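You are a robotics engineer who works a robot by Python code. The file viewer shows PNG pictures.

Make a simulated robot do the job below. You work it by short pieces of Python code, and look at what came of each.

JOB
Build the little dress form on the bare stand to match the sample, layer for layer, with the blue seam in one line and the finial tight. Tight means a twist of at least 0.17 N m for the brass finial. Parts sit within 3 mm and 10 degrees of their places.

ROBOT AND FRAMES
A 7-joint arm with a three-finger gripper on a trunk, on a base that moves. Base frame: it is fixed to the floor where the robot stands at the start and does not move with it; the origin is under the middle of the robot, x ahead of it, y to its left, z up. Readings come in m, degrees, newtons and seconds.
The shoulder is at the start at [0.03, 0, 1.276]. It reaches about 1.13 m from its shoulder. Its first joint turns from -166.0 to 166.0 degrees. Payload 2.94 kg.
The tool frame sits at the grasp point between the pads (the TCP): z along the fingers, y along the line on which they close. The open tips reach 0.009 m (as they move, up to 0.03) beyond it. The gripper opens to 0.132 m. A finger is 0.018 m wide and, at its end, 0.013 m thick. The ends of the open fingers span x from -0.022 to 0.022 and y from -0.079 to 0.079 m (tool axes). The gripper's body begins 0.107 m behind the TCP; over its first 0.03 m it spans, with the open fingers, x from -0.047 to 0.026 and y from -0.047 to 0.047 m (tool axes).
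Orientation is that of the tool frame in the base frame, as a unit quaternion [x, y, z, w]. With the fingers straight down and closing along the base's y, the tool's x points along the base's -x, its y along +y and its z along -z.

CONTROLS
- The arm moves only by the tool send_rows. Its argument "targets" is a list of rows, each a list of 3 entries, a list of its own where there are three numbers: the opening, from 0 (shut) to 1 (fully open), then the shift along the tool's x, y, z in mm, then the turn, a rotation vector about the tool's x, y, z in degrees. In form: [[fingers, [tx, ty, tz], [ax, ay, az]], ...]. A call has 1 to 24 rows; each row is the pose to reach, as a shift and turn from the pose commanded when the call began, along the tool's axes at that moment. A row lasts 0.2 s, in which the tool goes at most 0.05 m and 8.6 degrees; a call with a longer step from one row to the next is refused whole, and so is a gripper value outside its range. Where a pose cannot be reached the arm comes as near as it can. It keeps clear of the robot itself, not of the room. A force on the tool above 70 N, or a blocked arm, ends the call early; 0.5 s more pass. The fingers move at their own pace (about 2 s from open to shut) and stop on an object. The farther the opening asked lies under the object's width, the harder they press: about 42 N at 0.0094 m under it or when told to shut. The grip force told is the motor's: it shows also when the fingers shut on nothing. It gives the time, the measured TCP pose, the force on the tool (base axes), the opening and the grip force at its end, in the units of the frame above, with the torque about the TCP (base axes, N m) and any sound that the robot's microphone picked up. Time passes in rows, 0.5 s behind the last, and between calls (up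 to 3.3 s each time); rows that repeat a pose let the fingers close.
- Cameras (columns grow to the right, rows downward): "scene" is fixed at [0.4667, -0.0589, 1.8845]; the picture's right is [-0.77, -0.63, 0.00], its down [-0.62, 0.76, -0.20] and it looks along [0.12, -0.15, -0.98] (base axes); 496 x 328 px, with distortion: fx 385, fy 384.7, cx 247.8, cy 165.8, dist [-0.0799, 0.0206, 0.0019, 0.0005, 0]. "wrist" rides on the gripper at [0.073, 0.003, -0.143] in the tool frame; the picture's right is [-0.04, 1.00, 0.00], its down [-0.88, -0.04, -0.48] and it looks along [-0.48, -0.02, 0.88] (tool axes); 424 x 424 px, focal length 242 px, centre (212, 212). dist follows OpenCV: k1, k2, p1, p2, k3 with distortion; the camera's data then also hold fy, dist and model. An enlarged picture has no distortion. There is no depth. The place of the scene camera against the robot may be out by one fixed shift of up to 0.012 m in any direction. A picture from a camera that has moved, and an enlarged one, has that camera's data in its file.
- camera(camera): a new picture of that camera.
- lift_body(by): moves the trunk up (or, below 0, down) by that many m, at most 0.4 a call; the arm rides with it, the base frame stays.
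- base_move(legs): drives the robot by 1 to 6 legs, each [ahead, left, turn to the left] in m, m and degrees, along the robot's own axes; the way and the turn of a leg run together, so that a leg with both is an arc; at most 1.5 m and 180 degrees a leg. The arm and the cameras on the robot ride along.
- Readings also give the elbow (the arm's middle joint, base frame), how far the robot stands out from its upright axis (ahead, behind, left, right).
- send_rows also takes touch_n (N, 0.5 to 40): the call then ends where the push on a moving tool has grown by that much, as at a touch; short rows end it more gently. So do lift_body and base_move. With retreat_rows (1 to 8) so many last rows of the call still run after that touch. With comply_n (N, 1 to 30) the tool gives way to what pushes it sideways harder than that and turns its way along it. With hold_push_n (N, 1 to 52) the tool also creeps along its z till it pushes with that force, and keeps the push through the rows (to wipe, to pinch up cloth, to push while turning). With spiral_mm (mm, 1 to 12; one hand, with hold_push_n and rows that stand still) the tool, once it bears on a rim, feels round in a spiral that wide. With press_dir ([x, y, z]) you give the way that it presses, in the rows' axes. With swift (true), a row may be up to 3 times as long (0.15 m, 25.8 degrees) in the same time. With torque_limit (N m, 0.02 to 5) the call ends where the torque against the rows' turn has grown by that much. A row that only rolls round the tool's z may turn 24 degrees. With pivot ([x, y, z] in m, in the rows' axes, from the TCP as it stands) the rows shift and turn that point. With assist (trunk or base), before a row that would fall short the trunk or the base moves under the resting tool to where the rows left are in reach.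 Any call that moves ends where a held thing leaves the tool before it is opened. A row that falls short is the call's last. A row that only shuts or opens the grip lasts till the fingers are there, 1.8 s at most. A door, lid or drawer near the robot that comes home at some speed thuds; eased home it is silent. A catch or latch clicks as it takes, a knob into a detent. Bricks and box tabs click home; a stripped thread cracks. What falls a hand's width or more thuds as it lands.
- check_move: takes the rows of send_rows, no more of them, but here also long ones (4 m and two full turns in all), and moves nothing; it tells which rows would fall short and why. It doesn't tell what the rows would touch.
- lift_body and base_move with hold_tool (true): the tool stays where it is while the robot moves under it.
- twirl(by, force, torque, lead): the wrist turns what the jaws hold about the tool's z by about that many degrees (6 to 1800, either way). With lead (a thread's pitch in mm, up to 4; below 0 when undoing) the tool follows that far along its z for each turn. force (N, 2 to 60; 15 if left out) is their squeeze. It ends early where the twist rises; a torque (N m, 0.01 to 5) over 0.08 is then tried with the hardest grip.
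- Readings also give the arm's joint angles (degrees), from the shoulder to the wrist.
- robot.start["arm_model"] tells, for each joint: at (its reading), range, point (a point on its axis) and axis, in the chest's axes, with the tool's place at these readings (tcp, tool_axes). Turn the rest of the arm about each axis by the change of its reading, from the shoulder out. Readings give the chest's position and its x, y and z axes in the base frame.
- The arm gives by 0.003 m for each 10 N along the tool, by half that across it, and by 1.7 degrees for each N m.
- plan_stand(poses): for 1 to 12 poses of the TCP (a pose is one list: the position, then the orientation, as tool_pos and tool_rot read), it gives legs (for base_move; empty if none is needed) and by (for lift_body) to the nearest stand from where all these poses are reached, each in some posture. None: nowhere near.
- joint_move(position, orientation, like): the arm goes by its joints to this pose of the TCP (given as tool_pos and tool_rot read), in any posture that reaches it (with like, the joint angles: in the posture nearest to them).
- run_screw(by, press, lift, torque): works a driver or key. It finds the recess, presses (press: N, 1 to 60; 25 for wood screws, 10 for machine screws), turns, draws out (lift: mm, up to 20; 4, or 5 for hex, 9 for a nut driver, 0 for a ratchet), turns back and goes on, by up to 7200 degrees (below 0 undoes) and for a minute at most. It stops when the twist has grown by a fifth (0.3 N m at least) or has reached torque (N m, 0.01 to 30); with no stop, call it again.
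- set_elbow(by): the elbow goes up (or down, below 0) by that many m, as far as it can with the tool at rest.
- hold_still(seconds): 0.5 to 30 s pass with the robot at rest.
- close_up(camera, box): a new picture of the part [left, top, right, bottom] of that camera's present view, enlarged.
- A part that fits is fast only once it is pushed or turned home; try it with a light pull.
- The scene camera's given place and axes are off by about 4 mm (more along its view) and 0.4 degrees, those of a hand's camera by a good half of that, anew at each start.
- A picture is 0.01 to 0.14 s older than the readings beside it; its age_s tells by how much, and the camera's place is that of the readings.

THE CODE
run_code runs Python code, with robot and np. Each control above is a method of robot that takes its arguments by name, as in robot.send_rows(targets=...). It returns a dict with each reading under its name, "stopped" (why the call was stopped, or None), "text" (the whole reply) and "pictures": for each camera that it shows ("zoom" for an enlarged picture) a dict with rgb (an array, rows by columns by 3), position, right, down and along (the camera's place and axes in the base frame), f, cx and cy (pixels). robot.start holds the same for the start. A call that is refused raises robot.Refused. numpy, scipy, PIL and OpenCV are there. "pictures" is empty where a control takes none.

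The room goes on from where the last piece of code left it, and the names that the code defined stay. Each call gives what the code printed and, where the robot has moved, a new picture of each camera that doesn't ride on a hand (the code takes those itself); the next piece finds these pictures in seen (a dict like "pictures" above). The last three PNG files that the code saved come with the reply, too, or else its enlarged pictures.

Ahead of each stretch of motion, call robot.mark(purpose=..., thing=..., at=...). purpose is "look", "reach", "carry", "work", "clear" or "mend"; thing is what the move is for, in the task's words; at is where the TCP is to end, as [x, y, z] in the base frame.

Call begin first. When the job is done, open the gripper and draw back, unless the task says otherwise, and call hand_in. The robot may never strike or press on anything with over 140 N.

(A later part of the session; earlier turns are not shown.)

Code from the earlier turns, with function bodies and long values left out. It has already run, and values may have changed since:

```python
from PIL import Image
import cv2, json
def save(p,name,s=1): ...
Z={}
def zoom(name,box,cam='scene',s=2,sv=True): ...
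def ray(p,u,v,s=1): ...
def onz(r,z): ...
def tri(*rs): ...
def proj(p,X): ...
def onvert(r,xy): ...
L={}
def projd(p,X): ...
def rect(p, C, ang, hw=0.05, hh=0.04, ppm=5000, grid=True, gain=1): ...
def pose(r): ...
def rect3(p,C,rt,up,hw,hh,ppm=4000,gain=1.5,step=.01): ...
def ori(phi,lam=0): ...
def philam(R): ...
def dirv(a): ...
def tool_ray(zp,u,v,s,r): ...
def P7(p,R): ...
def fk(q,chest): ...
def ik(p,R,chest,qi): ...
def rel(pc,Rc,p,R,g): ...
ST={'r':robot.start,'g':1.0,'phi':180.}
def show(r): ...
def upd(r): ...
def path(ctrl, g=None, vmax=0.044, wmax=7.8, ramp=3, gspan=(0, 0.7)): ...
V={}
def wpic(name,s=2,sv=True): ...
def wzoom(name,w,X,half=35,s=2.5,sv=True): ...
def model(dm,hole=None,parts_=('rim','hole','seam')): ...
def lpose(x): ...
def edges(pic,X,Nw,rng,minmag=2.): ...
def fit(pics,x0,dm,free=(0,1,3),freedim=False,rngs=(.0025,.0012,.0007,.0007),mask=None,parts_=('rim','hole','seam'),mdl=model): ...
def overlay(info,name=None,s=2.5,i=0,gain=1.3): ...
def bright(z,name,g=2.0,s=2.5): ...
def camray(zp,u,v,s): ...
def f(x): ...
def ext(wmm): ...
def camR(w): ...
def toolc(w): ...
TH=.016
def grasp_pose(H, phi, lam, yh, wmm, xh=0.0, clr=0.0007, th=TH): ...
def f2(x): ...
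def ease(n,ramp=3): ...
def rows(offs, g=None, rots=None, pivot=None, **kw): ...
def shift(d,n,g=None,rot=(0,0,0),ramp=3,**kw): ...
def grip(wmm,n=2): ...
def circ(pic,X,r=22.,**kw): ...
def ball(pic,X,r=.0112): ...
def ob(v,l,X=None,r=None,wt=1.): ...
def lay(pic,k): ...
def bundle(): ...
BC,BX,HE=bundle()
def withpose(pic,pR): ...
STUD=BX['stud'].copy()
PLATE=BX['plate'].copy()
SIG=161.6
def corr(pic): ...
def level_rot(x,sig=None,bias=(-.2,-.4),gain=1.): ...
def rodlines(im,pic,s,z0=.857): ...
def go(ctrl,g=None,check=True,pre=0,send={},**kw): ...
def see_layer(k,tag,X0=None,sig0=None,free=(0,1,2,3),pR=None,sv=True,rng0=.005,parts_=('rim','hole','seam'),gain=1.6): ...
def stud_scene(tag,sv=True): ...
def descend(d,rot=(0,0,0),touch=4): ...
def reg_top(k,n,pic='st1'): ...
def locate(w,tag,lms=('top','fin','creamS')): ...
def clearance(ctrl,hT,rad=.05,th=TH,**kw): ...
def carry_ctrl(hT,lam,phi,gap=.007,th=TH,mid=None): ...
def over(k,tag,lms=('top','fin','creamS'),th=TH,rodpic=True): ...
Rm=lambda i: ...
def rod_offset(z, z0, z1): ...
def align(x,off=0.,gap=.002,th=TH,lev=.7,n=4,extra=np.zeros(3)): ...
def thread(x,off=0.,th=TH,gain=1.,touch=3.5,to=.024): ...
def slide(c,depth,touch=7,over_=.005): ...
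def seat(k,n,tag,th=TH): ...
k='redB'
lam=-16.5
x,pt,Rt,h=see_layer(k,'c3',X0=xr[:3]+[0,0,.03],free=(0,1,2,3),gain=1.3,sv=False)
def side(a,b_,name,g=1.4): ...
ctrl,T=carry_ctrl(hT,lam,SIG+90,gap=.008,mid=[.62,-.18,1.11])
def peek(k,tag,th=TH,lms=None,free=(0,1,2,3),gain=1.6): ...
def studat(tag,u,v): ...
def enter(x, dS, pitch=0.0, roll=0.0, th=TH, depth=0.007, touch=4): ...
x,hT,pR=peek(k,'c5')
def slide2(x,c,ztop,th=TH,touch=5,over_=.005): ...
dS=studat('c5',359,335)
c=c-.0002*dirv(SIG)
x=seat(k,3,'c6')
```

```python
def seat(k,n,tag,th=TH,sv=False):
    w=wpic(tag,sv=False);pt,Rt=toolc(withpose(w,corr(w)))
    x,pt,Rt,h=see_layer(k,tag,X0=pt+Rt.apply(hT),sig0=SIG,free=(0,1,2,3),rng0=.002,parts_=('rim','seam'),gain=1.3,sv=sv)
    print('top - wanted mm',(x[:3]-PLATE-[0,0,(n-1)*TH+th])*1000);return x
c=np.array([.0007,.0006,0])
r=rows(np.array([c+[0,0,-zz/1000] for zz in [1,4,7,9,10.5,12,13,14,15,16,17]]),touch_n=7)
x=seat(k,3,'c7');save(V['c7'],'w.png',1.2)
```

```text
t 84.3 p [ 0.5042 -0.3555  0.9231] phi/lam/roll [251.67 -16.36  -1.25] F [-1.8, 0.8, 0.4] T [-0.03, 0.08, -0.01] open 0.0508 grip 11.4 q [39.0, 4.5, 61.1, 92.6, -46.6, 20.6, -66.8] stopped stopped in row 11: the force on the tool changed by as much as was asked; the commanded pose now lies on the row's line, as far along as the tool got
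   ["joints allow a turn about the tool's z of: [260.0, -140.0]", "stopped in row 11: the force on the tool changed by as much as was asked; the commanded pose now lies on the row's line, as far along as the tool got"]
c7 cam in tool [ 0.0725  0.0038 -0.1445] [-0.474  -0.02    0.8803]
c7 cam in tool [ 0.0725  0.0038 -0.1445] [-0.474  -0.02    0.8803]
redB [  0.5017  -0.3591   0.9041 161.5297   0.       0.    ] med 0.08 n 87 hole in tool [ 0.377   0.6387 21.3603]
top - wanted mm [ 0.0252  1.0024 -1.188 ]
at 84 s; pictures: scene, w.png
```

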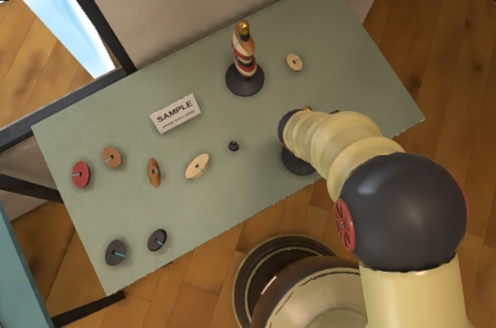

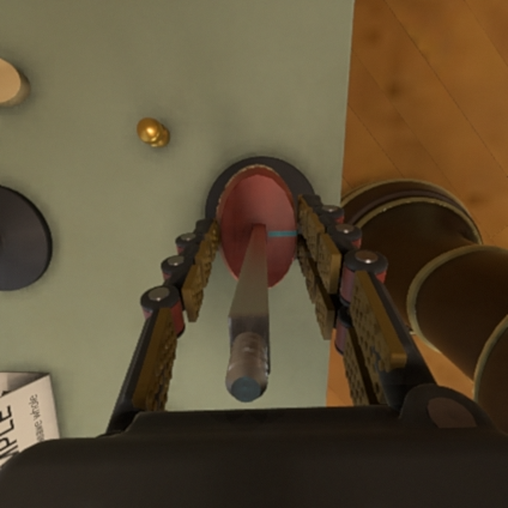

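```python
def leave(kprev,k,phi,lam,yh,wgrip,wopen,wrel,out,mid,xh=.001,hover=.04,th=TH,name=''):
    b=L[k]['b'];G,RG,hh=grasp_pose(b[:3],phi,lam,yh,wgrip,xh=xh,th=th);p,R=pose(ST['r']);ph0=ST['phi'];la0=philam(R)[1]
    robot.mark(purpose='clear',thing=kprev,at=p.tolist());grip(wrel,1)
    robot.mark(purpose='reach',thing=name,at=G.tolist())
    ctrl=[[*(p+np.array(o)),ph0,la0] for o in out]+mid+[[G[0],G[1],G[2]+hover+.03,phi,lam],[G[0],G[1],G[2]+hover,phi,lam]]
    return go(ctrl,g=wopen/132,gspan=(.4,1) if abs(wopen-wrel)>0 else (0,1))
k='darkS';b=L[k]['b'];print(b);lam=-16.
leave('tapered red layer',k,(b[3]+90)%360,lam,.0003,43.5,62,62,[.015*dirv(72)+[0,0,.04],.10*dirv(72)+[0,0,.05]],[[.62,-.05,.93,268,lam]],name='small dark layer')
x,pt,Rt,h=see_layer(k,'d1',gain=2.2)
```

```text
[   0.6689    0.105     0.7778 -175.6954    0.        0.       28.4587   19.3929   19.3551   13.7156    8.8638]
t 85.1 p [ 0.5039 -0.356   0.9231] phi/lam/roll [251.75 -16.28  -1.14] F [0.1, -0.1, -0.2] T [0.01, 0.04, 0.04] open 0.0623 grip 0.1 q [39.1, 4.5, 61.1, 92.7, -46.5, 20.6, -66.9] stopped None
   ['mean force: [-0.57, 0.09, 0.28]', "joints allow a turn about the tool's z of: [260.0, -140.0]"]
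t 89.5 p [0.6679 0.1089 0.8376] phi/lam/roll [274.28 -16.37  -0.12] F [-0.2, 0.0, -0.1] T [0.01, -0.01, 0.0] open 0.0623 grip 0.0 q [-22.4, 23.9, 58.4, 76.1, -32.0, 30.3, -43.0] stopped None
   ["joints allow a turn about the tool's z of: [220.0, -140.0]"]
d1 cam in tool [ 0.0705  0.0041 -0.1452] [-0.4763 -0.0193  0.879 ]
darkS [   0.6668    0.1073    0.7787 -174.8122    0.        0.    ] med 0.13 n 130 hole in tool [-11.1153  -0.1189  59.6965]
at 89 s; pictures: scene, d1f.png
```

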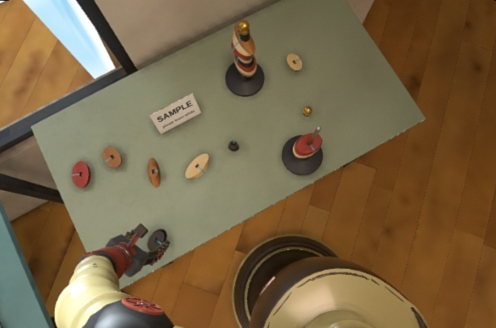

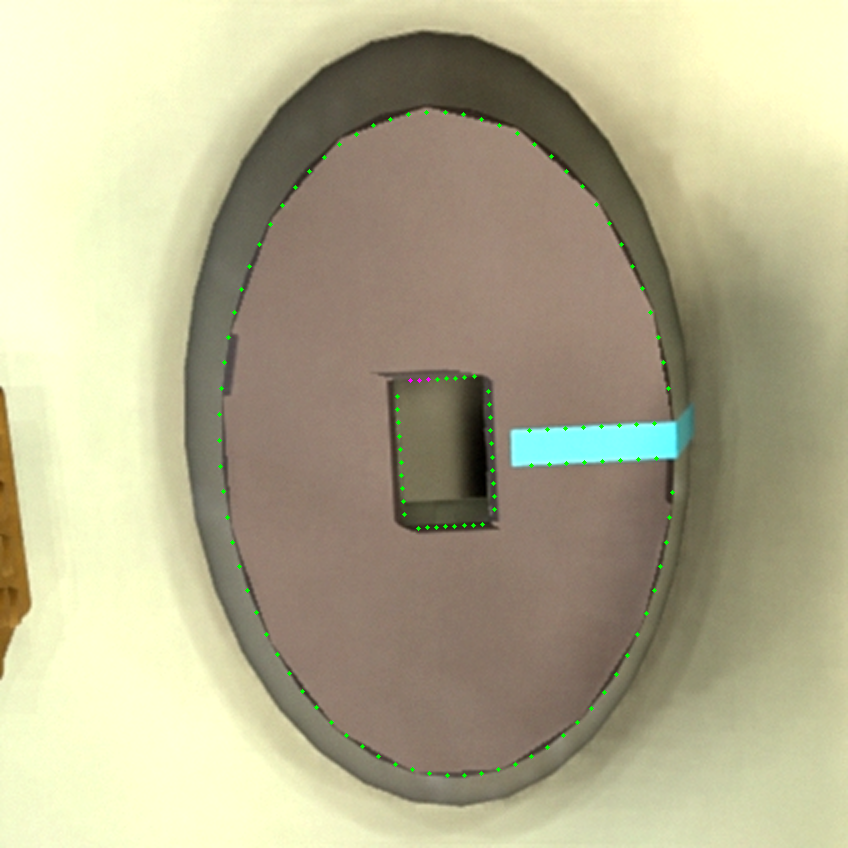

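```python
stud_scene('st3',sv=False);TOP=reg_top('redB',3,'st3')
def take(k,x,pt,Rt,dphi,lam,yh,wgrip,wcmd,tag,xh=.001,clr=.001,th=TH,gain=1.6):
    G,RG,hh=grasp_pose(x[:3],x[3]+dphi,lam,yh,wgrip,xh=xh,clr=clr,th=th);rot=np.degrees((RG*Rt.inv()).as_rotvec());print('descend',(G-pt)*1000,rot,'wanted hole',hh*1000)
    r=descend(G-pt,[0,0,rot[2]])
    assert not r['stopped']
    r=grip(wcmd,3)
    x,pt,Rt,h=see_layer(k,tag,X0=x[:3],sig0=x[3],gain=gain,sv=False,rng0=.004);return x,h,r
x,hT,r=take(k,x,pt,Rt,90,lam,.0003,43.5,37.8,'d2')
assert r['grip_force']>10 and abs(r['opening']-.0435)<.003
ctrl,T=carry_ctrl(hT,lam,SIG+90,gap=.008);assert clearance(ctrl,hT)>.005
robot.mark(purpose='carry',thing='small dark layer',at=[.503,-.356,.94])
go(ctrl);print(T)
x,hT,pR=peek(k,'d3',gain=2.)
```

```text
stud moved mm [-0.1516 -0.3307  0.    ] [[0.79, -0.37, 0.94], [0.9, 0.05, 0.99]]
on stand redB [ 0.0002 -0.0003  0.048 ] 161.83005765432094 0.16916099536857326
descend [  0.2406   0.444  -41.0805] [0.3725 0.0027 1.0225] wanted hole [ 1.      0.3    20.3943]
t 92.3 p [0.6705 0.112  0.7956] phi/lam/roll [275.29 -16.22  -0.31] F [-0.5, -0.3, 0.5] T [-0.01, 0.0, 0.01] open 0.0623 grip 0.2 q [-22.5, 29.1, 59.7, 72.0, -34.7, 28.0, -40.8] stopped None
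   ["joints allow a turn about the tool's z of: [220.0, -140.0]"]
t 93.9 p [0.6709 0.1124 0.796 ] phi/lam/roll [275.26 -16.21  -0.15] F [0.8, 0.9, -1.0] T [0.0, 0.0, 0.02] open 0.0418 grip 16.3 q [-22.5, 29.1, 59.5, 72.0, -34.5, 28.1, -40.9] stopped None
   ['mean force: [-0.14, -0.04, 0.09]', "joints allow a turn about the tool's z of: [220.0, -140.0]"]
d2 cam in tool [ 0.0712  0.0042 -0.1453] [-0.475  -0.0236  0.8797]
darkS [   0.6705    0.1076    0.7784 -175.4744    0.        0.    ] med 0.12 n 131 hole in tool [ 2.8463  0.1543 21.0259]
rows 17 least height over the stud when near 8.0
t 98.4 p [ 0.5033 -0.3529  1.093 ] phi/lam/roll [251.69 -15.64  -0.05] F [-0.3, 0.4, 0.3] T [0.0, 0.04, 0.01] open 0.0418 grip 16.8 q [38.9, -6.7, 43.5, 104.0, -25.4, 36.0, -90.4] stopped None
   ["joints allow a turn about the tool's z of: [270.0, -80.0]"]
[ 0.5045 -0.3521  1.0945]
d3 cam in tool [ 0.0713  0.0032 -0.1456] [-0.4738 -0.018   0.8804]
d3 cam in tool [ 0.0713  0.0032 -0.1456] [-0.4738 -0.018   0.8804]
darkS [  0.5006  -0.357    1.0771 162.4548   0.       0.    ] med 0.17 n 133 hole in tool [ 3.1048  0.5852 19.595 ]
hole-stud: along seam 1.98 along length 2.62 gap 10.0
at 98 s; pictures: scene, peek.png
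```

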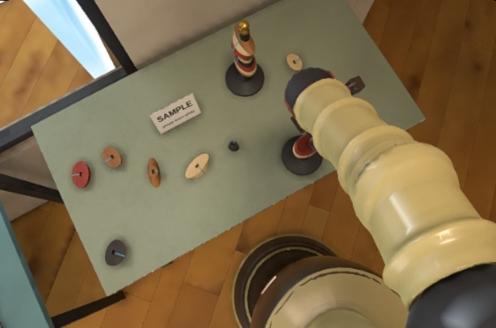

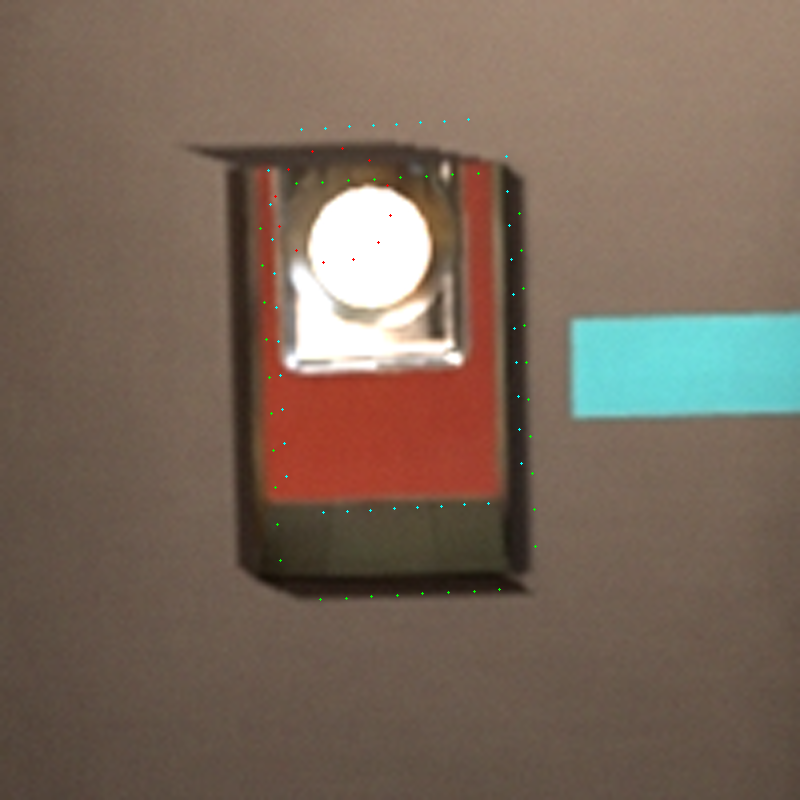

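```python
STUD[:2]+=[-.00015,-.0003];PLATE[:2]=STUD[:2]
dS=studat('d3',369+17,246+11);x[3]=SIG
enter(x,dS,depth=.006)
x,hT,pR=peek(k,'d4',gain=2.)
```

```text
stud seen - model [-0.9365  2.6215  0.    ]
enter [-0.0326 -0.7898 -0.    ] 10.028782147626814 [0. 0. 0.]
t 100.3 p [ 0.5039 -0.3545  1.0755] phi/lam/roll [251.69 -15.64  -0.05] F [0.1, 0.5, -0.4] T [0.01, 0.0, 0.01] open 0.0418 grip 16.4 q [39.1, -5.5, 44.8, 103.6, -26.7, 34.1, -89.0] stopped None
   ["joints allow a turn about the tool's z of: [270.0, -80.0]"]
d4 cam in tool [ 0.0717  0.004  -0.1455] [-0.4758 -0.0194  0.8793]
d4 cam in tool [ 0.0717  0.004  -0.1455] [-0.4758 -0.0194  0.8793]
darkS [  0.5006  -0.3584   1.0596 162.3892   0.       0.    ] med 0.13 n 133 hole in tool [ 3.1218  0.612  19.6365]
hole-stud: along seam 1.46 along length 1.62 gap -7.4
at 100 s; pictures: scene, peek.png
```

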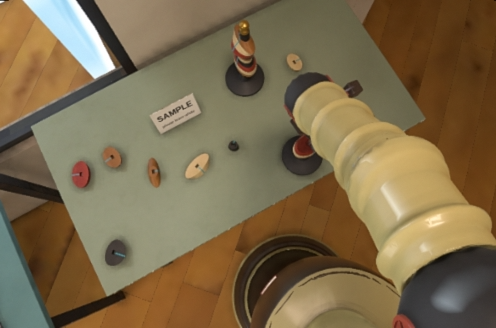

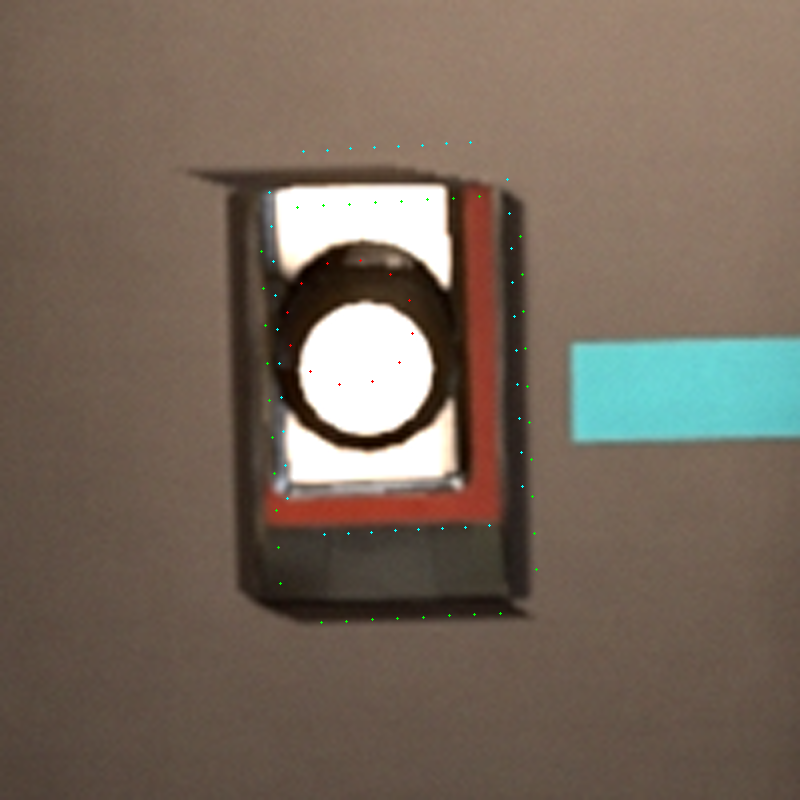

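```python
def slide2(x,c,ztop,th=TH,touch=6,over_=.006,drift=np.zeros(3)):
    sh=(x[2]-th-(STUD[2]-.0115))*1000;D=(x[2]-ztop)*1000
    zs=[.2,max(.4,sh-2),sh-.5,sh+1,sh+2.5,sh+5];zs=[v for v in zs if v<D-2];z0=zs[-1]
    if D-9>z0: zs+=list(np.linspace(z0,D-9,max(2,int((D-9-z0)/30)+2))[1:])
    zs+=[v for v in [D-5.5,D-3.2,D-1.6] if v>z0+.5]+list(np.arange(D-.4,D+over_*1000+.1,1.))
    print('slide',np.array(c)*1000,D)
    return rows(np.array([np.array(c)+drift*min(1,zz/140)+[0,0,-zz/1000] for zz in zs]),touch_n=touch)
dS=studat('d4',366+17,368+10);c=(STUD+dS-x[:3])*[1,1,0];print(c@dirv(SIG),c@dirv(SIG-90))
r=slide2(x,c,PLATE[2]+4*TH,drift=-.0003*dirv(SIG)+.0005*dirv(SIG-90))
x=seat(k,4,'d5');save(V['d5'],'w.png',1.2)
```

```text
stud seen - model [-0.3629  2.0297  0.    ]
-0.000472722336398589 0.000193337474471956
slide [ 0.5096  0.0342 -0.    ] 138.30238332117807
t 108.4 p [ 0.5038 -0.3538  0.9414] phi/lam/roll [251.67 -15.66   0.11] F [-0.7, 0.5, 0.3] T [-0.01, 0.03, -0.02] open 0.0418 grip 16.6 q [39.0, 4.4, 57.4, 94.9, -40.9, 22.6, -72.9] stopped stopped in row 19: the force on the tool changed by as much as was asked; the commanded pose now lies on the row's line, as far along as the tool got
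   ["joints allow a turn about the tool's z of: [260.0, -120.0]", "stopped in row 19: the force on the tool changed by as much as was asked; the commanded pose now lies on the row's line, as far along as the tool got"]
d5 cam in tool [ 0.0736  0.004  -0.1436] [-0.4752 -0.0215  0.8795]
d5 cam in tool [ 0.0736  0.004  -0.1436] [-0.4752 -0.0215  0.8795]
darkS [  0.5     -0.3601   0.9252 163.1367   0.       0.    ] med 0.11 n 86 hole in tool [ 3.3489  0.7129 18.6149]
top - wanted mm [-1.4933  0.3331  3.9197]
at 108 s; pictures: scene, w.png
```

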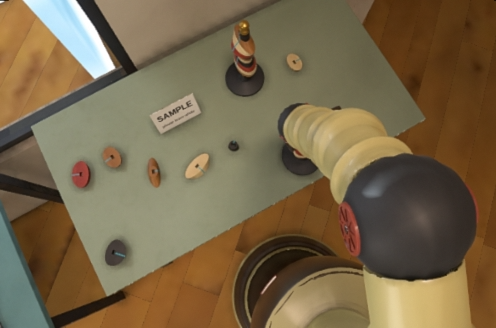

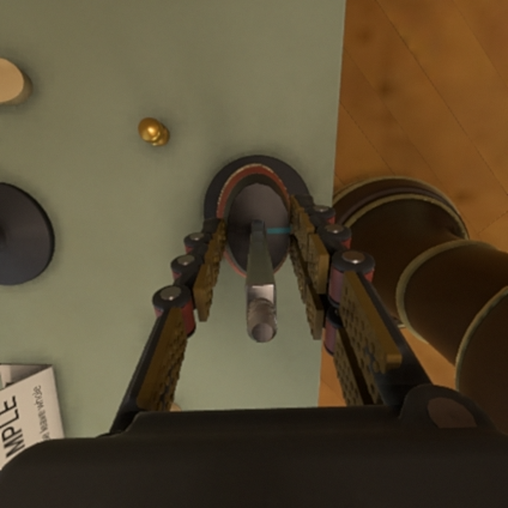

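```python
def rod_gap(out):
    # least distance from the rod and the sample to rough points of the hand, along a path
    pts=[]
    for g in(-1,1):
        for zz in np.linspace(-.107,.028,10):
            for xx in(-.022,0,.022): pts+=[[xx,g*(.03+.0)*1,zz],[xx,g*.06,zz]]
    for xx in np.linspace(-.047,.026,6):
        for yy in np.linspace(-.047,.047,7): pts+=[[xx,yy,-.107],[xx,yy,-.14]]
    for xx in(.04,.06,.075,.096):
        for yy in(-.016,0,.016): pts+=[[xx,yy,-.128 if xx>.06 else -.138]]
    pts=np.array(pts);res=[]
    for p,R,g in out:
        X=p+R.apply(pts);dz=np.maximum(0,X[:,2]-STUD[2]);d1=np.hypot(np.linalg.norm(X[:,:2]-STUD[:2],axis=1),dz).min()
        d2=np.hypot(np.maximum(0,np.linalg.norm(X[:,:2]-[.793,-.443],axis=1)-.047),np.maximum(0,X[:,2]-1.08)).min();res.append((round(d1*1000),round(d2*1000)))
    return res
def leave(kprev,k,phi,lam,yh,wgrip,wopen,wrel,out,mid,xh=.001,hover=.04,th=TH,name='',dry=False):
    b=L[k]['b'];G,RG,hh=grasp_pose(b[:3],phi,lam,yh,wgrip,xh=xh,th=th);p,R=pose(ST['r']);ph0=ST['phi'];la0=philam(R)[1]
    ctrl=[[*(p+np.array(o)),ph0,la0] for o in out]+mid+[[G[0],G[1],G[2]+hover+.03,phi,lam],[G[0],G[1],G[2]+hover,phi,lam]]
    gaps=rod_gap(path(ctrl)[0]);print('gaps (rod, sample) mm',gaps)
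    assert min(g[0] for g in gaps[1:])>=12 and min(g[1] for g in gaps)>30
    if dry: return
    robot.mark(purpose='clear',thing=kprev,at=p.tolist());grip(wrel,1)
    robot.mark(purpose='reach',thing=name,at=G.tolist())
    return go(ctrl,g=wopen/132,gspan=(.4,1) if abs(wopen-wrel)>0 else (0,1))
k='creamS';b=L[k]['b'];print(b);lam=-10.;print(ST['phi'])
leave('small dark layer',k,(b[3]-90)%360,lam,.0009,41.7,58,58,[[0,0,.07],.10*dirv(251.6)+[0,0,.075]],[[.60,-.54,.97,190,-12]],name='small cream layer')
x,pt,Rt,h=see_layer(k,'e1',gain=1.2)
```

```text
[   0.7043   -0.5792    0.7778 -109.1589    0.        0.       30.7161   21.8272   19.9848   12.5802    7.577 ]
251.6
gaps (rod, sample) mm [(18, 196), (30, 196), (30, 196), (41, 191), (50, 175), (51, 155), (58, 138), (75, 124), (97, 116), (117, 109), (131, 93), (149, 72), (173, 57), (203, 52), (220, 50), (230, 51), (232, 52)]
t 109.2 p [ 0.5036 -0.3542  0.9411] phi/lam/roll [251.83 -15.57   0.06] F [-0.6, 1.0, -0.1] T [0.02, 0.0, -0.01] open 0.058 grip 0.0 q [39.1, 4.5, 57.3, 94.9, -40.8, 22.6, -73.1] stopped None
   ['mean force: [-0.73, 0.24, -0.15]', "joints allow a turn about the tool's z of: [260.0, -120.0]"]
t 113.1 p [ 0.7107 -0.5838  0.8373] phi/lam/roll [160.71 -10.22  -0.11] F [0.7, 0.3, -0.2] T [0.0, -0.03, -0.02] open 0.058 grip 0.1 q [45.9, 74.3, 16.5, 30.7, -5.0, 67.2, -24.4] stopped None
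   ["joints allow a turn about the tool's z of: [190.0, -140.0]"]
e1 cam in tool [ 0.0741  0.0045 -0.1439] [-0.4754 -0.0224  0.8794]
creamS [   0.7066   -0.5804    0.778  -109.2624    0.        0.    ] med 0.06 n 133 hole in tool [-5.2566  0.7137 60.6938]
at 113 s; pictures: scene, e1f.png
```

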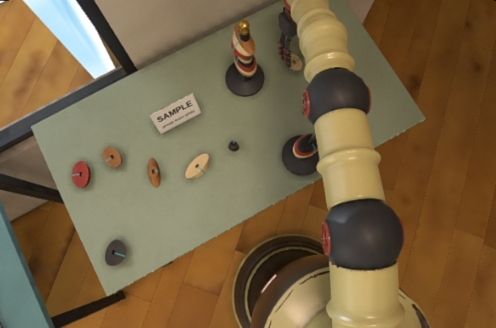

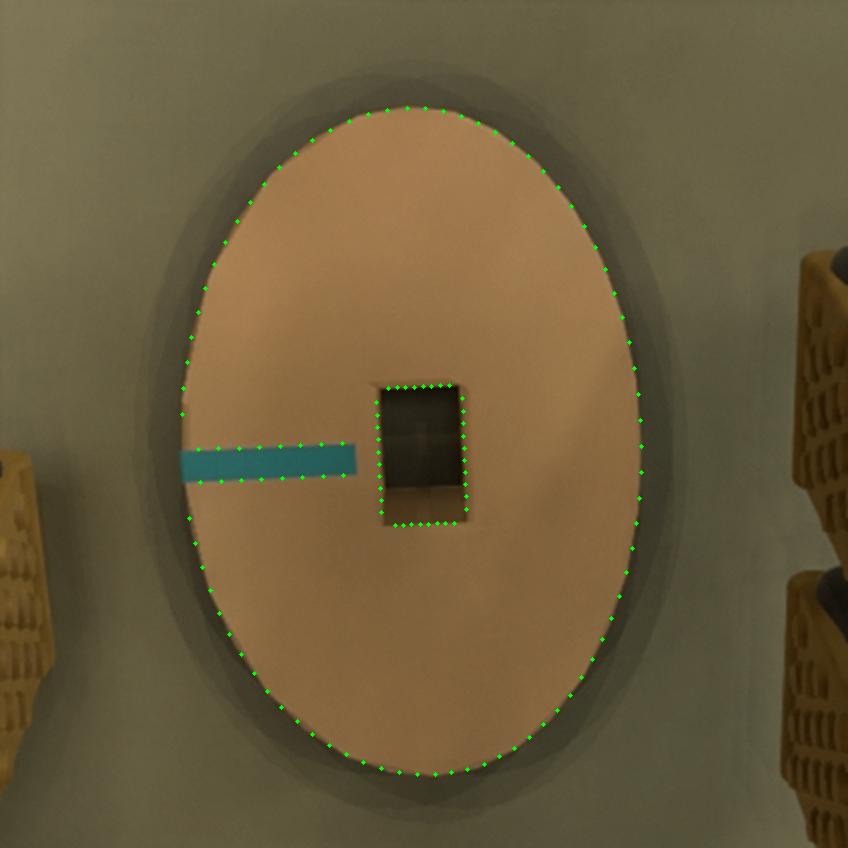

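```python
x,hT,r=take(k,x,pt,Rt,-90,lam,.0009,41.7,37,'e2',xh=0.,clr=.0015)
assert r['grip_force']>10 and abs(r['opening']-.0417)<.003
ctrl,T=carry_ctrl(hT,lam,SIG-90,gap=.007);assert clearance(ctrl,hT)>.005
gaps=rod_gap(path(ctrl)[0]);print(gaps);assert min(g[1] for g in gaps)>30
robot.mark(purpose='carry',thing='small cream layer',at=[.501,-.364,.955])
go(ctrl);print(T)
x,hT,pR=peek(k,'e3',gain=1.3)
```

```text
descend [ -2.3661   0.5377 -42.2782] [ 0.0064 -0.2946  0.2358] wanted hole [ 0.      0.9    18.6645]
t 116.4 p [ 0.7061 -0.5807  0.7923] phi/lam/roll [160.71 -10.09  -0.2 ] F [0.0, -0.6, -0.5] T [0.03, -0.01, -0.01] open 0.058 grip 0.0 q [46.0, 79.0, 15.7, 28.5, -5.1, 65.5, -24.4] stopped None
   ["joints allow a turn about the tool's z of: [190.0, -140.0]"]
t 117.8 p [ 0.7065 -0.5806  0.7942] phi/lam/roll [160.93 -10.23  -0.09] F [-1.1, -1.0, -0.2] T [0.02, 0.0, 0.02] open 0.0409 grip 12.5 q [46.0, 79.2, 15.5, 28.4, -5.1, 65.8, -24.5] stopped None
   ['mean force: [-0.02, -0.2, -0.09]', "joints allow a turn about the tool's z of: [190.0, -140.0]"]
e2 cam in tool [ 0.0742  0.0037 -0.1428] [-0.4757 -0.0212  0.8793]
creamS [   0.7062   -0.5789    0.7767 -109.3465    0.        0.    ] med 0.07 n 133 hole in tool [-2.0467  0.9523 17.6933]
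rows 16 least height over the stud when near 7.0
[(231, 51), (228, 51), (220, 50), (207, 49), (197, 48), (193, 49), (192, 52), (181, 57), (155, 64), (127, 74), (101, 87), (75, 105), (48, 131), (34, 164), (29, 186), (32, 197)]
t 122.1 p [ 0.4991 -0.3602  1.088 ] phi/lam/roll [71.75 -9.76  0.41] F [-0.1, 0.1, -0.8] T [-0.01, 0.01, 0.02] open 0.0409 grip 12.4 q [53.0, 1.0, 40.3, 97.0, 11.3, 47.5, 47.0] stopped None
   ["joints allow a turn about the tool's z of: [120.0, -220.0]"]
[ 0.5003 -0.3611  1.0918]
e3 cam in tool [ 0.0755  0.0003 -0.1453] [-0.4738 -0.0207  0.8804]
e3 cam in tool [ 0.0755  0.0003 -0.1453] [-0.4738 -0.0207  0.8804]
creamS [  0.4981  -0.3578   1.0733 161.8902   0.       0.    ] med 0.06 n 133 hole in tool [-1.8941  0.9265 17.5429]
hole-stud: along seam 4.08 along length 1.44 gap 6.2
at 122 s; pictures: scene, peek.png
```

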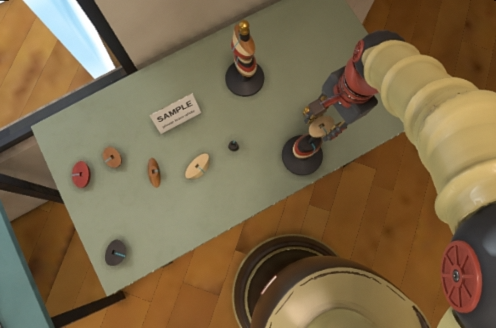

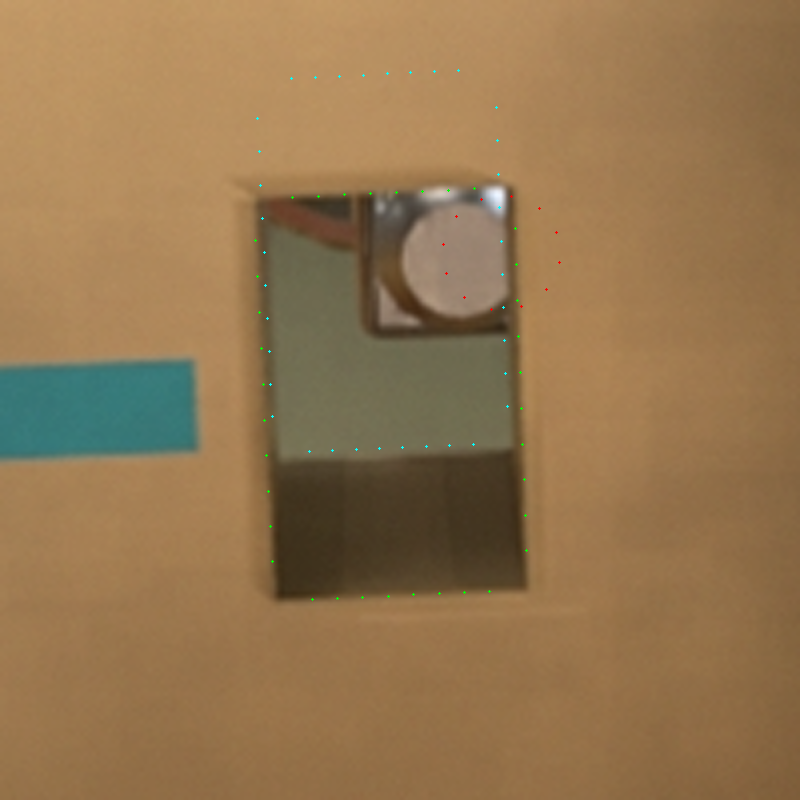

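```python
dS=studat('e3',461-3,261-3)
enter(x,dS,depth=.006)
x,hT,pR=peek(k,'e4',gain=1.3)
```

```text
stud seen - model [-1.4371  0.3448  0.    ]
enter [ 1.9842 -2.3101 -0.    ] 6.229056001725519 [ 0.      0.     -0.2902]
t 124.0 p [ 0.5012 -0.3639  1.0778] phi/lam/roll [71.27 -9.76  0.36] F [0.1, -0.4, 0.2] T [0.01, 0.01, 0.02] open 0.0409 grip 12.6 q [53.1, 1.4, 42.3, 95.3, 11.5, 46.8, 47.2] stopped None
   ["joints allow a turn about the tool's z of: [120.0, -220.0]"]
e4 cam in tool [ 0.0737  0.0007 -0.1426] [-0.474  -0.022   0.8803]
e4 cam in tool [ 0.0737  0.0007 -0.1426] [-0.474  -0.022   0.8803]
creamS [  0.5     -0.3628   1.0601 161.345    0.       0.    ] med 0.06 n 133 hole in tool [-1.8886  0.9453 17.5061]
hole-stud: along seam 0.69 along length -2.72 gap -6.9
at 124 s; pictures: scene, peek.png
```

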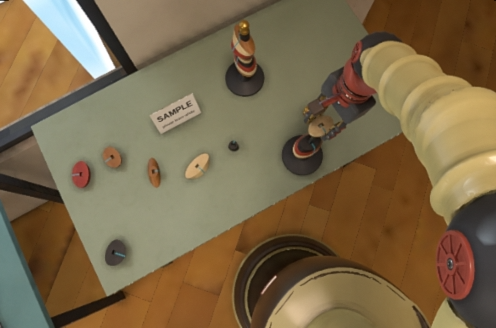

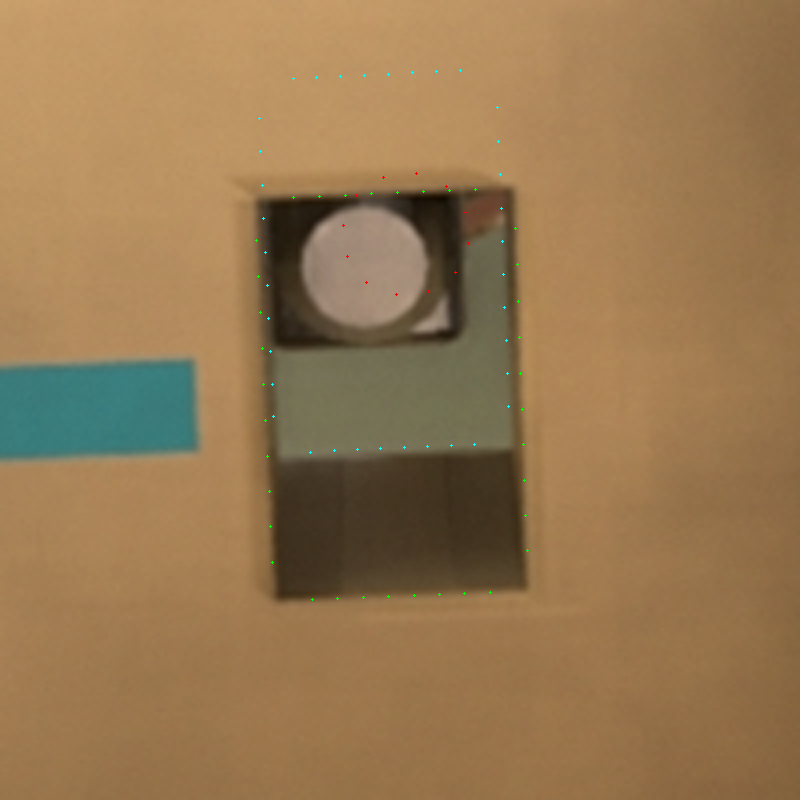

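```python
dS=studat('e4',365-3,267-3);c=(STUD+dS-x[:3])*[1,1,0];print(c@dirv(SIG),c@dirv(SIG-90))
r=slide2(x,c*.9,PLATE[2]+5*TH)
x=seat(k,5,'e5');save(V['e5'],'w.png',1.2)
```

```text
stud seen - model [-1.6396 -0.4147  0.    ]
0.0007333220116864573 0.001810138555092462
slide [-0.112   1.7542 -0.    ] 122.83295274326001
t 129.8 p [ 0.5003 -0.3613  0.9756] phi/lam/roll [ 71.32 -10.04   0.57] F [4.8, 1.1, -0.8] T [0.04, -0.08, 0.01] open 0.0409 grip 12.9 q [53.5, 9.3, 47.8, 92.7, 14.9, 36.3, 42.6] stopped stopped in row 10: the force on the tool changed by as much as was asked; the commanded pose now lies on the row's line, as far along as the tool got
   ["joints allow a turn about the tool's z of: [130.0, -210.0]", "stopped in row 10: the force on the tool changed by as much as was asked; the commanded pose now lies on the row's line, as far along as the tool got"]
e5 cam in tool [ 0.0723  0.0005 -0.1459] [-0.4742 -0.0214  0.8802]
e5 cam in tool [ 0.0723  0.0005 -0.1459] [-0.4742 -0.0214  0.8802]
creamS [  0.4985  -0.362    0.9603 161.4869   0.       0.    ] med 0.04 n 97 hole in tool [-2.0644  0.9734 18.119 ]
top - wanted mm [-3.0214 -1.6067 23.0686]
at 130 s; pictures: scene, w.png
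```

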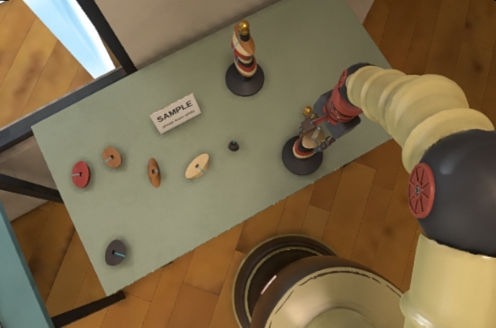

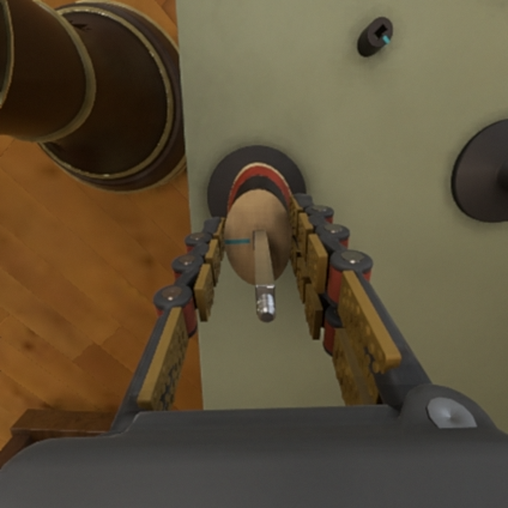

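```python
c=np.array([.0012,.0003,0])
r=rows(np.array([c+[0,0,-zz/1000] for zz in [1,8,15,18,20,21.5,22.5,23.5,24.5,25.5,26.5,27.5,28.5]]),touch_n=9)
x=seat(k,5,'e6');save(V['e6'],'w.png',1.2)
```

```text
t 132.9 p [ 0.5007 -0.362   0.9525] phi/lam/roll [71.29 -9.73  0.2 ] F [-2.2, 0.4, -0.3] T [0.02, -0.03, 0.0] open 0.0409 grip 12.2 q [52.8, 11.8, 48.7, 91.4, 14.7, 34.2, 43.2] stopped stopped in row 12: the force on the tool changed by as much as was asked; the commanded pose now lies on the row's line, as far along as the tool got
   ["joints allow a turn about the tool's z of: [130.0, -210.0]", "stopped in row 12: the force on the tool changed by as much as was asked; the commanded pose now lies on the row's line, as far along as the tool got"]
e6 cam in tool [ 0.0743  0.003  -0.1447] [-0.4772 -0.0211  0.8786]
e6 cam in tool [ 0.0743  0.003  -0.1447] [-0.4772 -0.0211  0.8786]
creamS [  0.5016  -0.3621   0.938  161.467    0.       0.    ] med 0.06 n 92 hole in tool [-1.8748  0.8822 16.7254]
top - wanted mm [ 0.0649 -1.6996  0.7001]
at 133 s; pictures: scene, w.png
```

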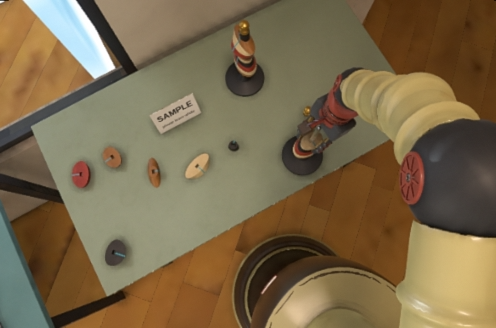

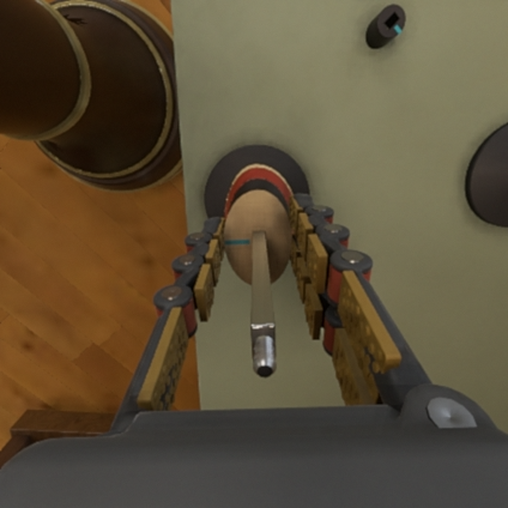

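```python
k='brownS';b=L[k]['b'];print(b);lam=-10.;print(ST['phi'])
leave('small cream layer',k,(b[3]+90)%360,lam,-.002,47.6,63,63,[[0,0,.075],.10*dirv(71.6)+[0,0,.08]],[[.78,-.08,.97,130,-10]],name='small brown layer')
stud_scene('st5');TOP=reg_top('creamS',5,'st5')
x,pt,Rt,h=see_layer(k,'f1',gain=1.2)
```

```text
[ 0.9348  0.008   0.7778 76.0904  0.      0.     34.7301 25.8069 21.7764 12.5268  7.7109]
71.6
gaps (rod, sample) mm [(25, 196), (30, 196), (30, 196), (54, 193), (84, 184), (103, 176), (134, 173), (172, 182), (213, 199), (254, 203), (297, 213), (341, 233), (379, 261), (415, 292), (450, 321), (485, 351), (504, 364), (509, 367)]
t 133.8 p [ 0.5012 -0.3624  0.953 ] phi/lam/roll [71.29 -9.73  0.2 ] F [0.4, -0.2, -0.1] T [-0.02, -0.02, -0.02] open 0.0632 grip 0.1 q [52.8, 11.8, 48.6, 91.4, 14.6, 34.3, 43.2] stopped None
   ['mean force: [-0.32, 0.32, -0.08]', "joints allow a turn about the tool's z of: [130.0, -210.0]"]
t 138.7 p [0.9394 0.0096 0.8341] phi/lam/roll [165.94 -10.04  -0.08] F [-0.6, -0.3, 0.2] T [0.0, -0.01, -0.06] open 0.0632 grip 0.1 q [-0.6, 68.3, 20.9, 36.8, 2.8, 63.2, 13.1] stopped None
   ["joints allow a turn about the tool's z of: [160.0, -180.0]"]
stud moved mm [-0.2438 -0.5138  0.    ] [[1.24, -0.56, 0.92], [1.18, -0.3, 0.99]]
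on stand creamS [0.0001 0.     0.08  ] 161.2601869008104 0.10781337462061649
f1 cam in tool [ 0.0743  0.003  -0.1441] [-0.4772 -0.0223  0.8785]
brownS [ 0.9359  0.0083  0.7765 75.918   0.      0.    ] med 0.06 n 133 hole in tool [-6.559  -1.7429 59.0359]
at 139 s; pictures: scene, st5.png, f1f.png
```

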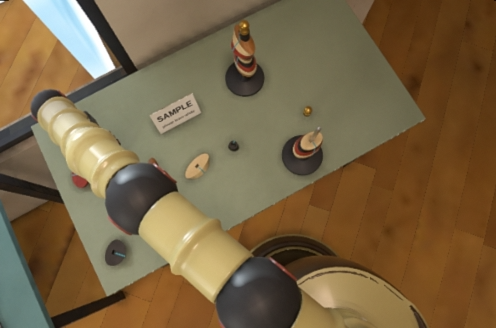

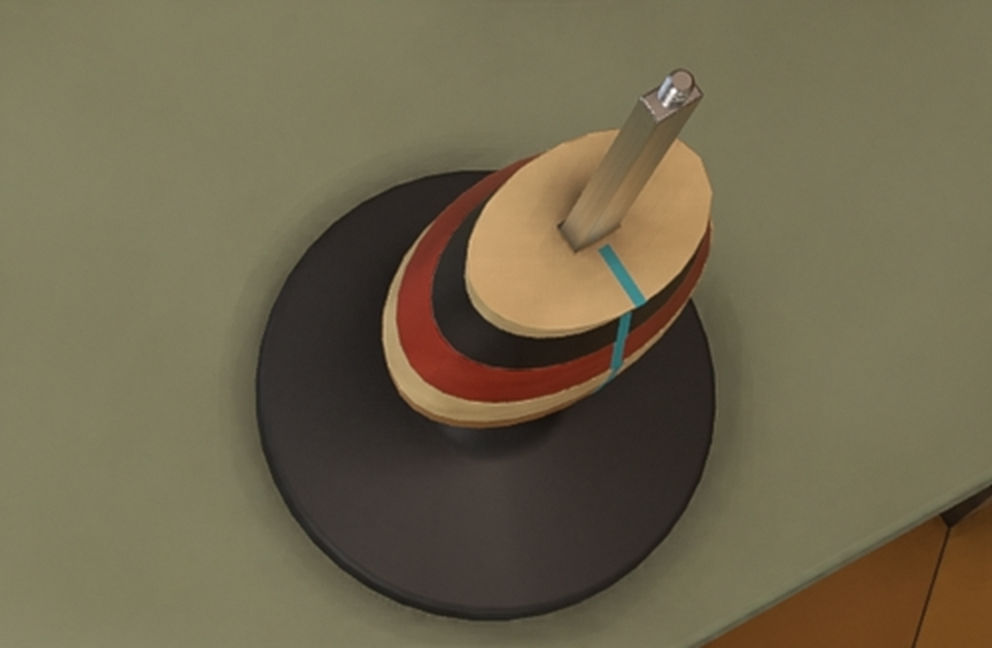

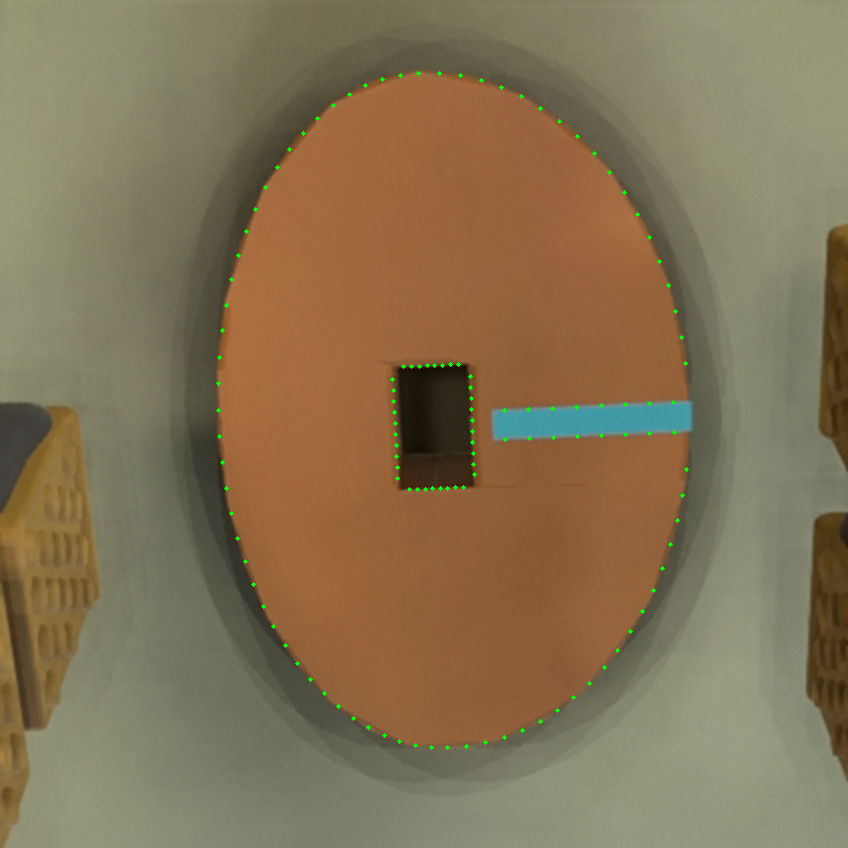

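```python
STUD[:2]=BX['stud'][:2]+[-.00025,-.0005];PLATE[:2]=STUD[:2]
x,hT,r=take(k,x,pt,Rt,90,lam,-.002,47.6,42.3,'f2',xh=0.,clr=.002)
assert r['grip_force']>10 and abs(r['opening']-.047)<.003
ctrl,T=carry_ctrl(hT,lam,SIG+90,gap=.007);assert clearance(ctrl,hT)>.005
gaps=rod_gap(path(ctrl)[0]);assert min(g[1] for g in gaps)>30
robot.mark(purpose='carry',thing='small brown layer',at=[.503,-.357,.971])
go(ctrl);print(T)
x,hT,pR=peek(k,'f3',gain=1.4)
```

```text
descend [ -0.4591   0.3055 -40.7736] [ 0.0801 -0.0058  0.1417] wanted hole [ 0.     -2.     18.7882]
t 141.0 p [0.9384 0.0102 0.7962] phi/lam/roll [165.94 -10.04  -0.08] F [0.0, -0.3, -0.4] T [0.03, -0.04, 0.03] open 0.0632 grip 0.0 q [-0.6, 73.5, 19.6, 33.8, 2.8, 62.3, 13.0] stopped None
   ["joints allow a turn about the tool's z of: [160.0, -180.0]"]
t 142.4 p [0.9386 0.0098 0.7964] phi/lam/roll [166.52 -10.04  -0.15] F [-0.1, 0.2, -0.4] T [0.06, 0.07, 0.0] open 0.0474 grip 15.9 q [-0.7, 73.7, 19.5, 33.7, 2.6, 62.5, 12.7] stopped None
   ['mean force: [0.13, 0.18, 0.05]', "joints allow a turn about the tool's z of: [160.0, -180.0]"]
f2 cam in tool [ 0.0737  0.004  -0.1433] [-0.4762 -0.0214  0.879 ]
brownS [ 0.9356  0.0094  0.7775 76.095   0.      0.    ] med 0.07 n 133 hole in tool [ 0.3305 -1.9629 19.9217]
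rows 19 least height over the stud when near 7.0
t 147.3 p [ 0.5027 -0.3545  1.0884] phi/lam/roll [251.3   -9.71   0.05] F [0.5, -0.2, -0.3] T [-0.01, 0.04, 0.02] open 0.0474 grip 15.6 q [42.5, -4.2, 40.5, 104.3, -15.0, 36.3, -102.0] stopped None
   ["joints allow a turn about the tool's z of: [270.0, -70.0]"]
[ 0.5008 -0.3564  1.0936]
f3 cam in tool [ 0.0727  0.004  -0.1445] [-0.4764 -0.0209  0.879 ]
f3 cam in tool [ 0.0727  0.004  -0.1445] [-0.4764 -0.0209  0.879 ]
brownS [  0.5032  -0.3562   1.0707 160.9435   0.       0.    ] med 0.06 n 133 hole in tool [ 0.337  -1.9184 19.8226]
hole-stud: along seam -0.25 along length 4.76 gap 3.7
at 147 s; pictures: scene, peek.png
```

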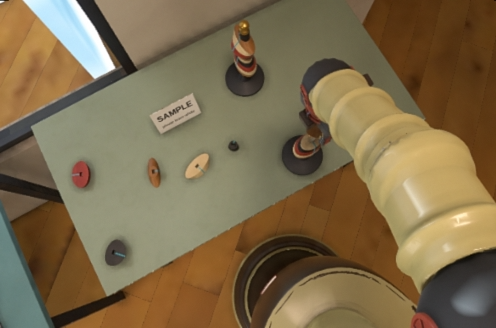

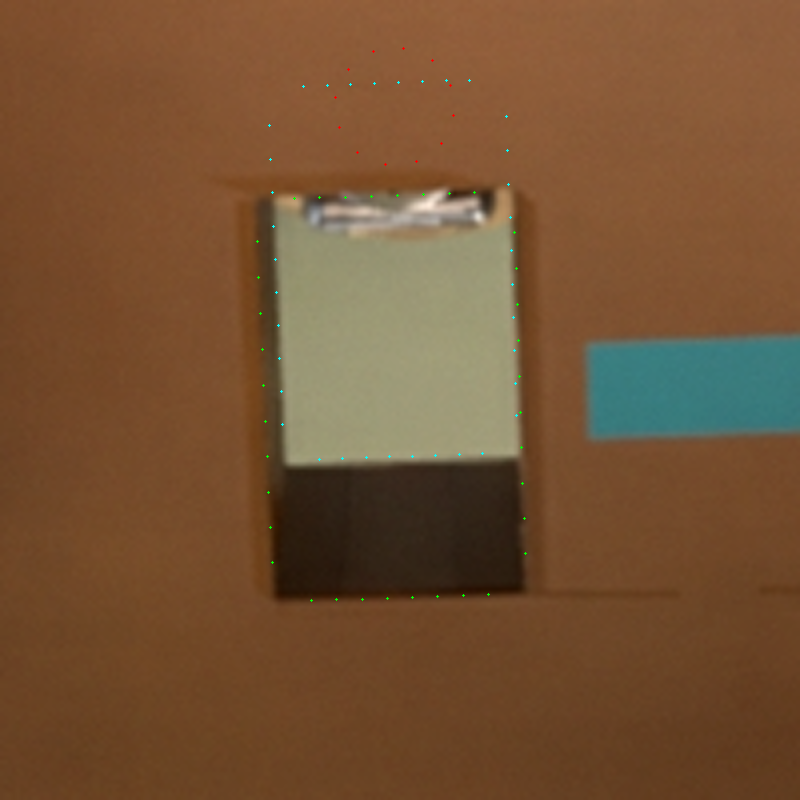

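```python
dS=studat('f3',396-2,146-3)
enter(x,dS*1.0,depth=.006)
x,hT,pR=peek(k,'f4',gain=1.4)
```

```text
stud seen - model [0.4665 1.174  0.    ]
enter [-1.2778 -3.263  -0.    ] 3.6533464538950344 [0.     0.     0.6565]
t 149.1 p [ 0.4998 -0.3586  1.0843] phi/lam/roll [251.77  -9.55   0.11] F [-0.8, -1.0, -0.7] T [0.0, -0.03, -0.01] open 0.0474 grip 15.8 q [43.2, -3.8, 40.6, 104.3, -15.0, 35.7, -103.1] stopped stopped in row 7: the force on the tool changed by as much as was asked; the commanded pose now lies on the row's line, as far along as the tool got
   ["joints allow a turn about the tool's z of: [280.0, -70.0]", "stopped in row 7: the force on the tool changed by as much as was asked; the commanded pose now lies on the row's line, as far along as the tool got"]
f4 cam in tool [ 0.0724  0.0051 -0.1458] [-0.4749 -0.021   0.8797]
f4 cam in tool [ 0.0724  0.0051 -0.1458] [-0.4749 -0.021   0.8797]
brownS [  0.4993  -0.3596   1.0678 161.569    0.       0.    ] med 0.05 n 133 hole in tool [ 0.3201 -1.9357 19.7921]
hole-stud: along seam 2.31 along length 0.32 gap 0.7
at 149 s; pictures: scene, peek.png
```

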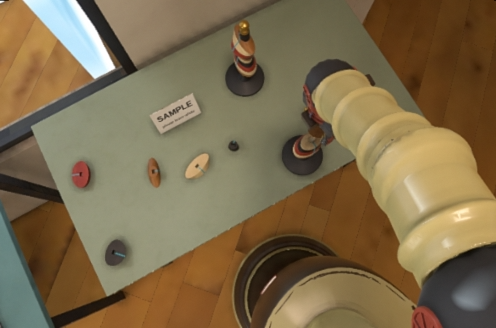

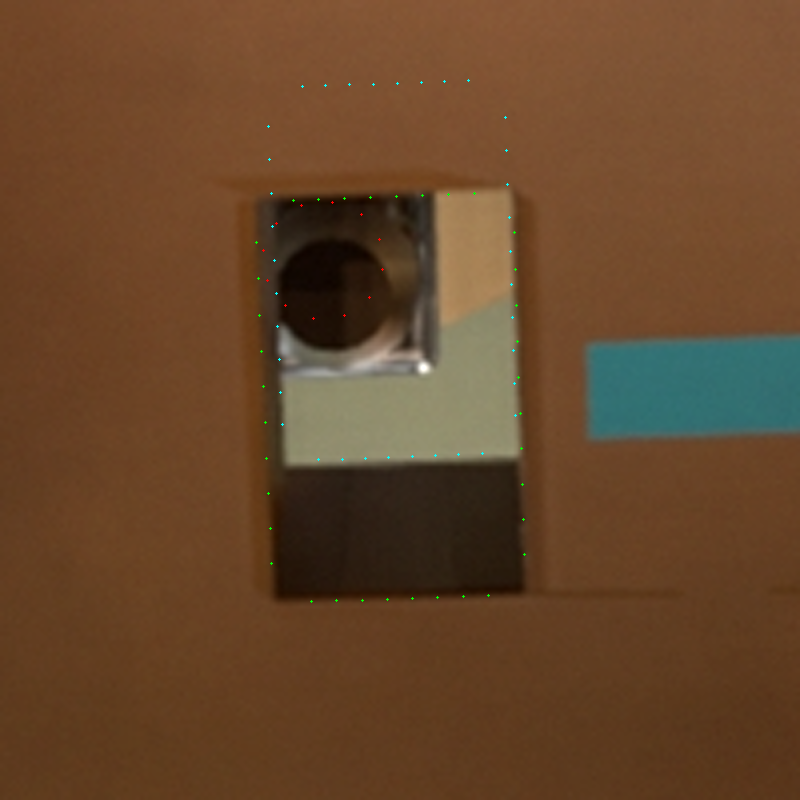

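```python
dS=studat('f4',331-2,294-3);c=(STUD+dS-x[:3])*[1,1,0];print(c*1000,c@dirv(SIG),c@dirv(SIG-90))
c*=.85
r=rows(np.array([c*e+[0,0,-zz/1000] for e,zz in [(.6,-.5),(1,-.3),(1,1),(1,2.5),(1,4.5),(1,6),(1,7)]]),touch_n=4)
x,hT,pR=peek(k,'f5',gain=1.6)
```

```text
stud seen - model [0.1865 1.0683 0.    ]
[ 2.2735  0.0392 -0.    ] -0.002144879102625399 0.000754851259367227
t 150.6 p [ 0.4997 -0.3592  1.0788] phi/lam/roll [251.73  -9.59  -0.15] F [2.4, -0.8, 0.4] T [-0.02, -0.09, 0.03] open 0.0474 grip 16.0 q [43.2, -3.5, 41.1, 104.2, -15.2, 34.7, -102.9] stopped None
   ["joints allow a turn about the tool's z of: [270.0, -70.0]"]
f5 cam in tool [ 0.0716  0.0056 -0.1437] [-0.4745 -0.0212  0.88  ]
f5 cam in tool [ 0.0716  0.0056 -0.1437] [-0.4745 -0.0212  0.88  ]
brownS [  0.499   -0.3599   1.06   161.4975   0.       0.    ] med 0.06 n 133 hole in tool [ 0.3452 -1.9675 19.7768]
hole-stud: along seam 2.51 along length -0.07 gap -7.0
at 151 s; pictures: scene, peek.png
```

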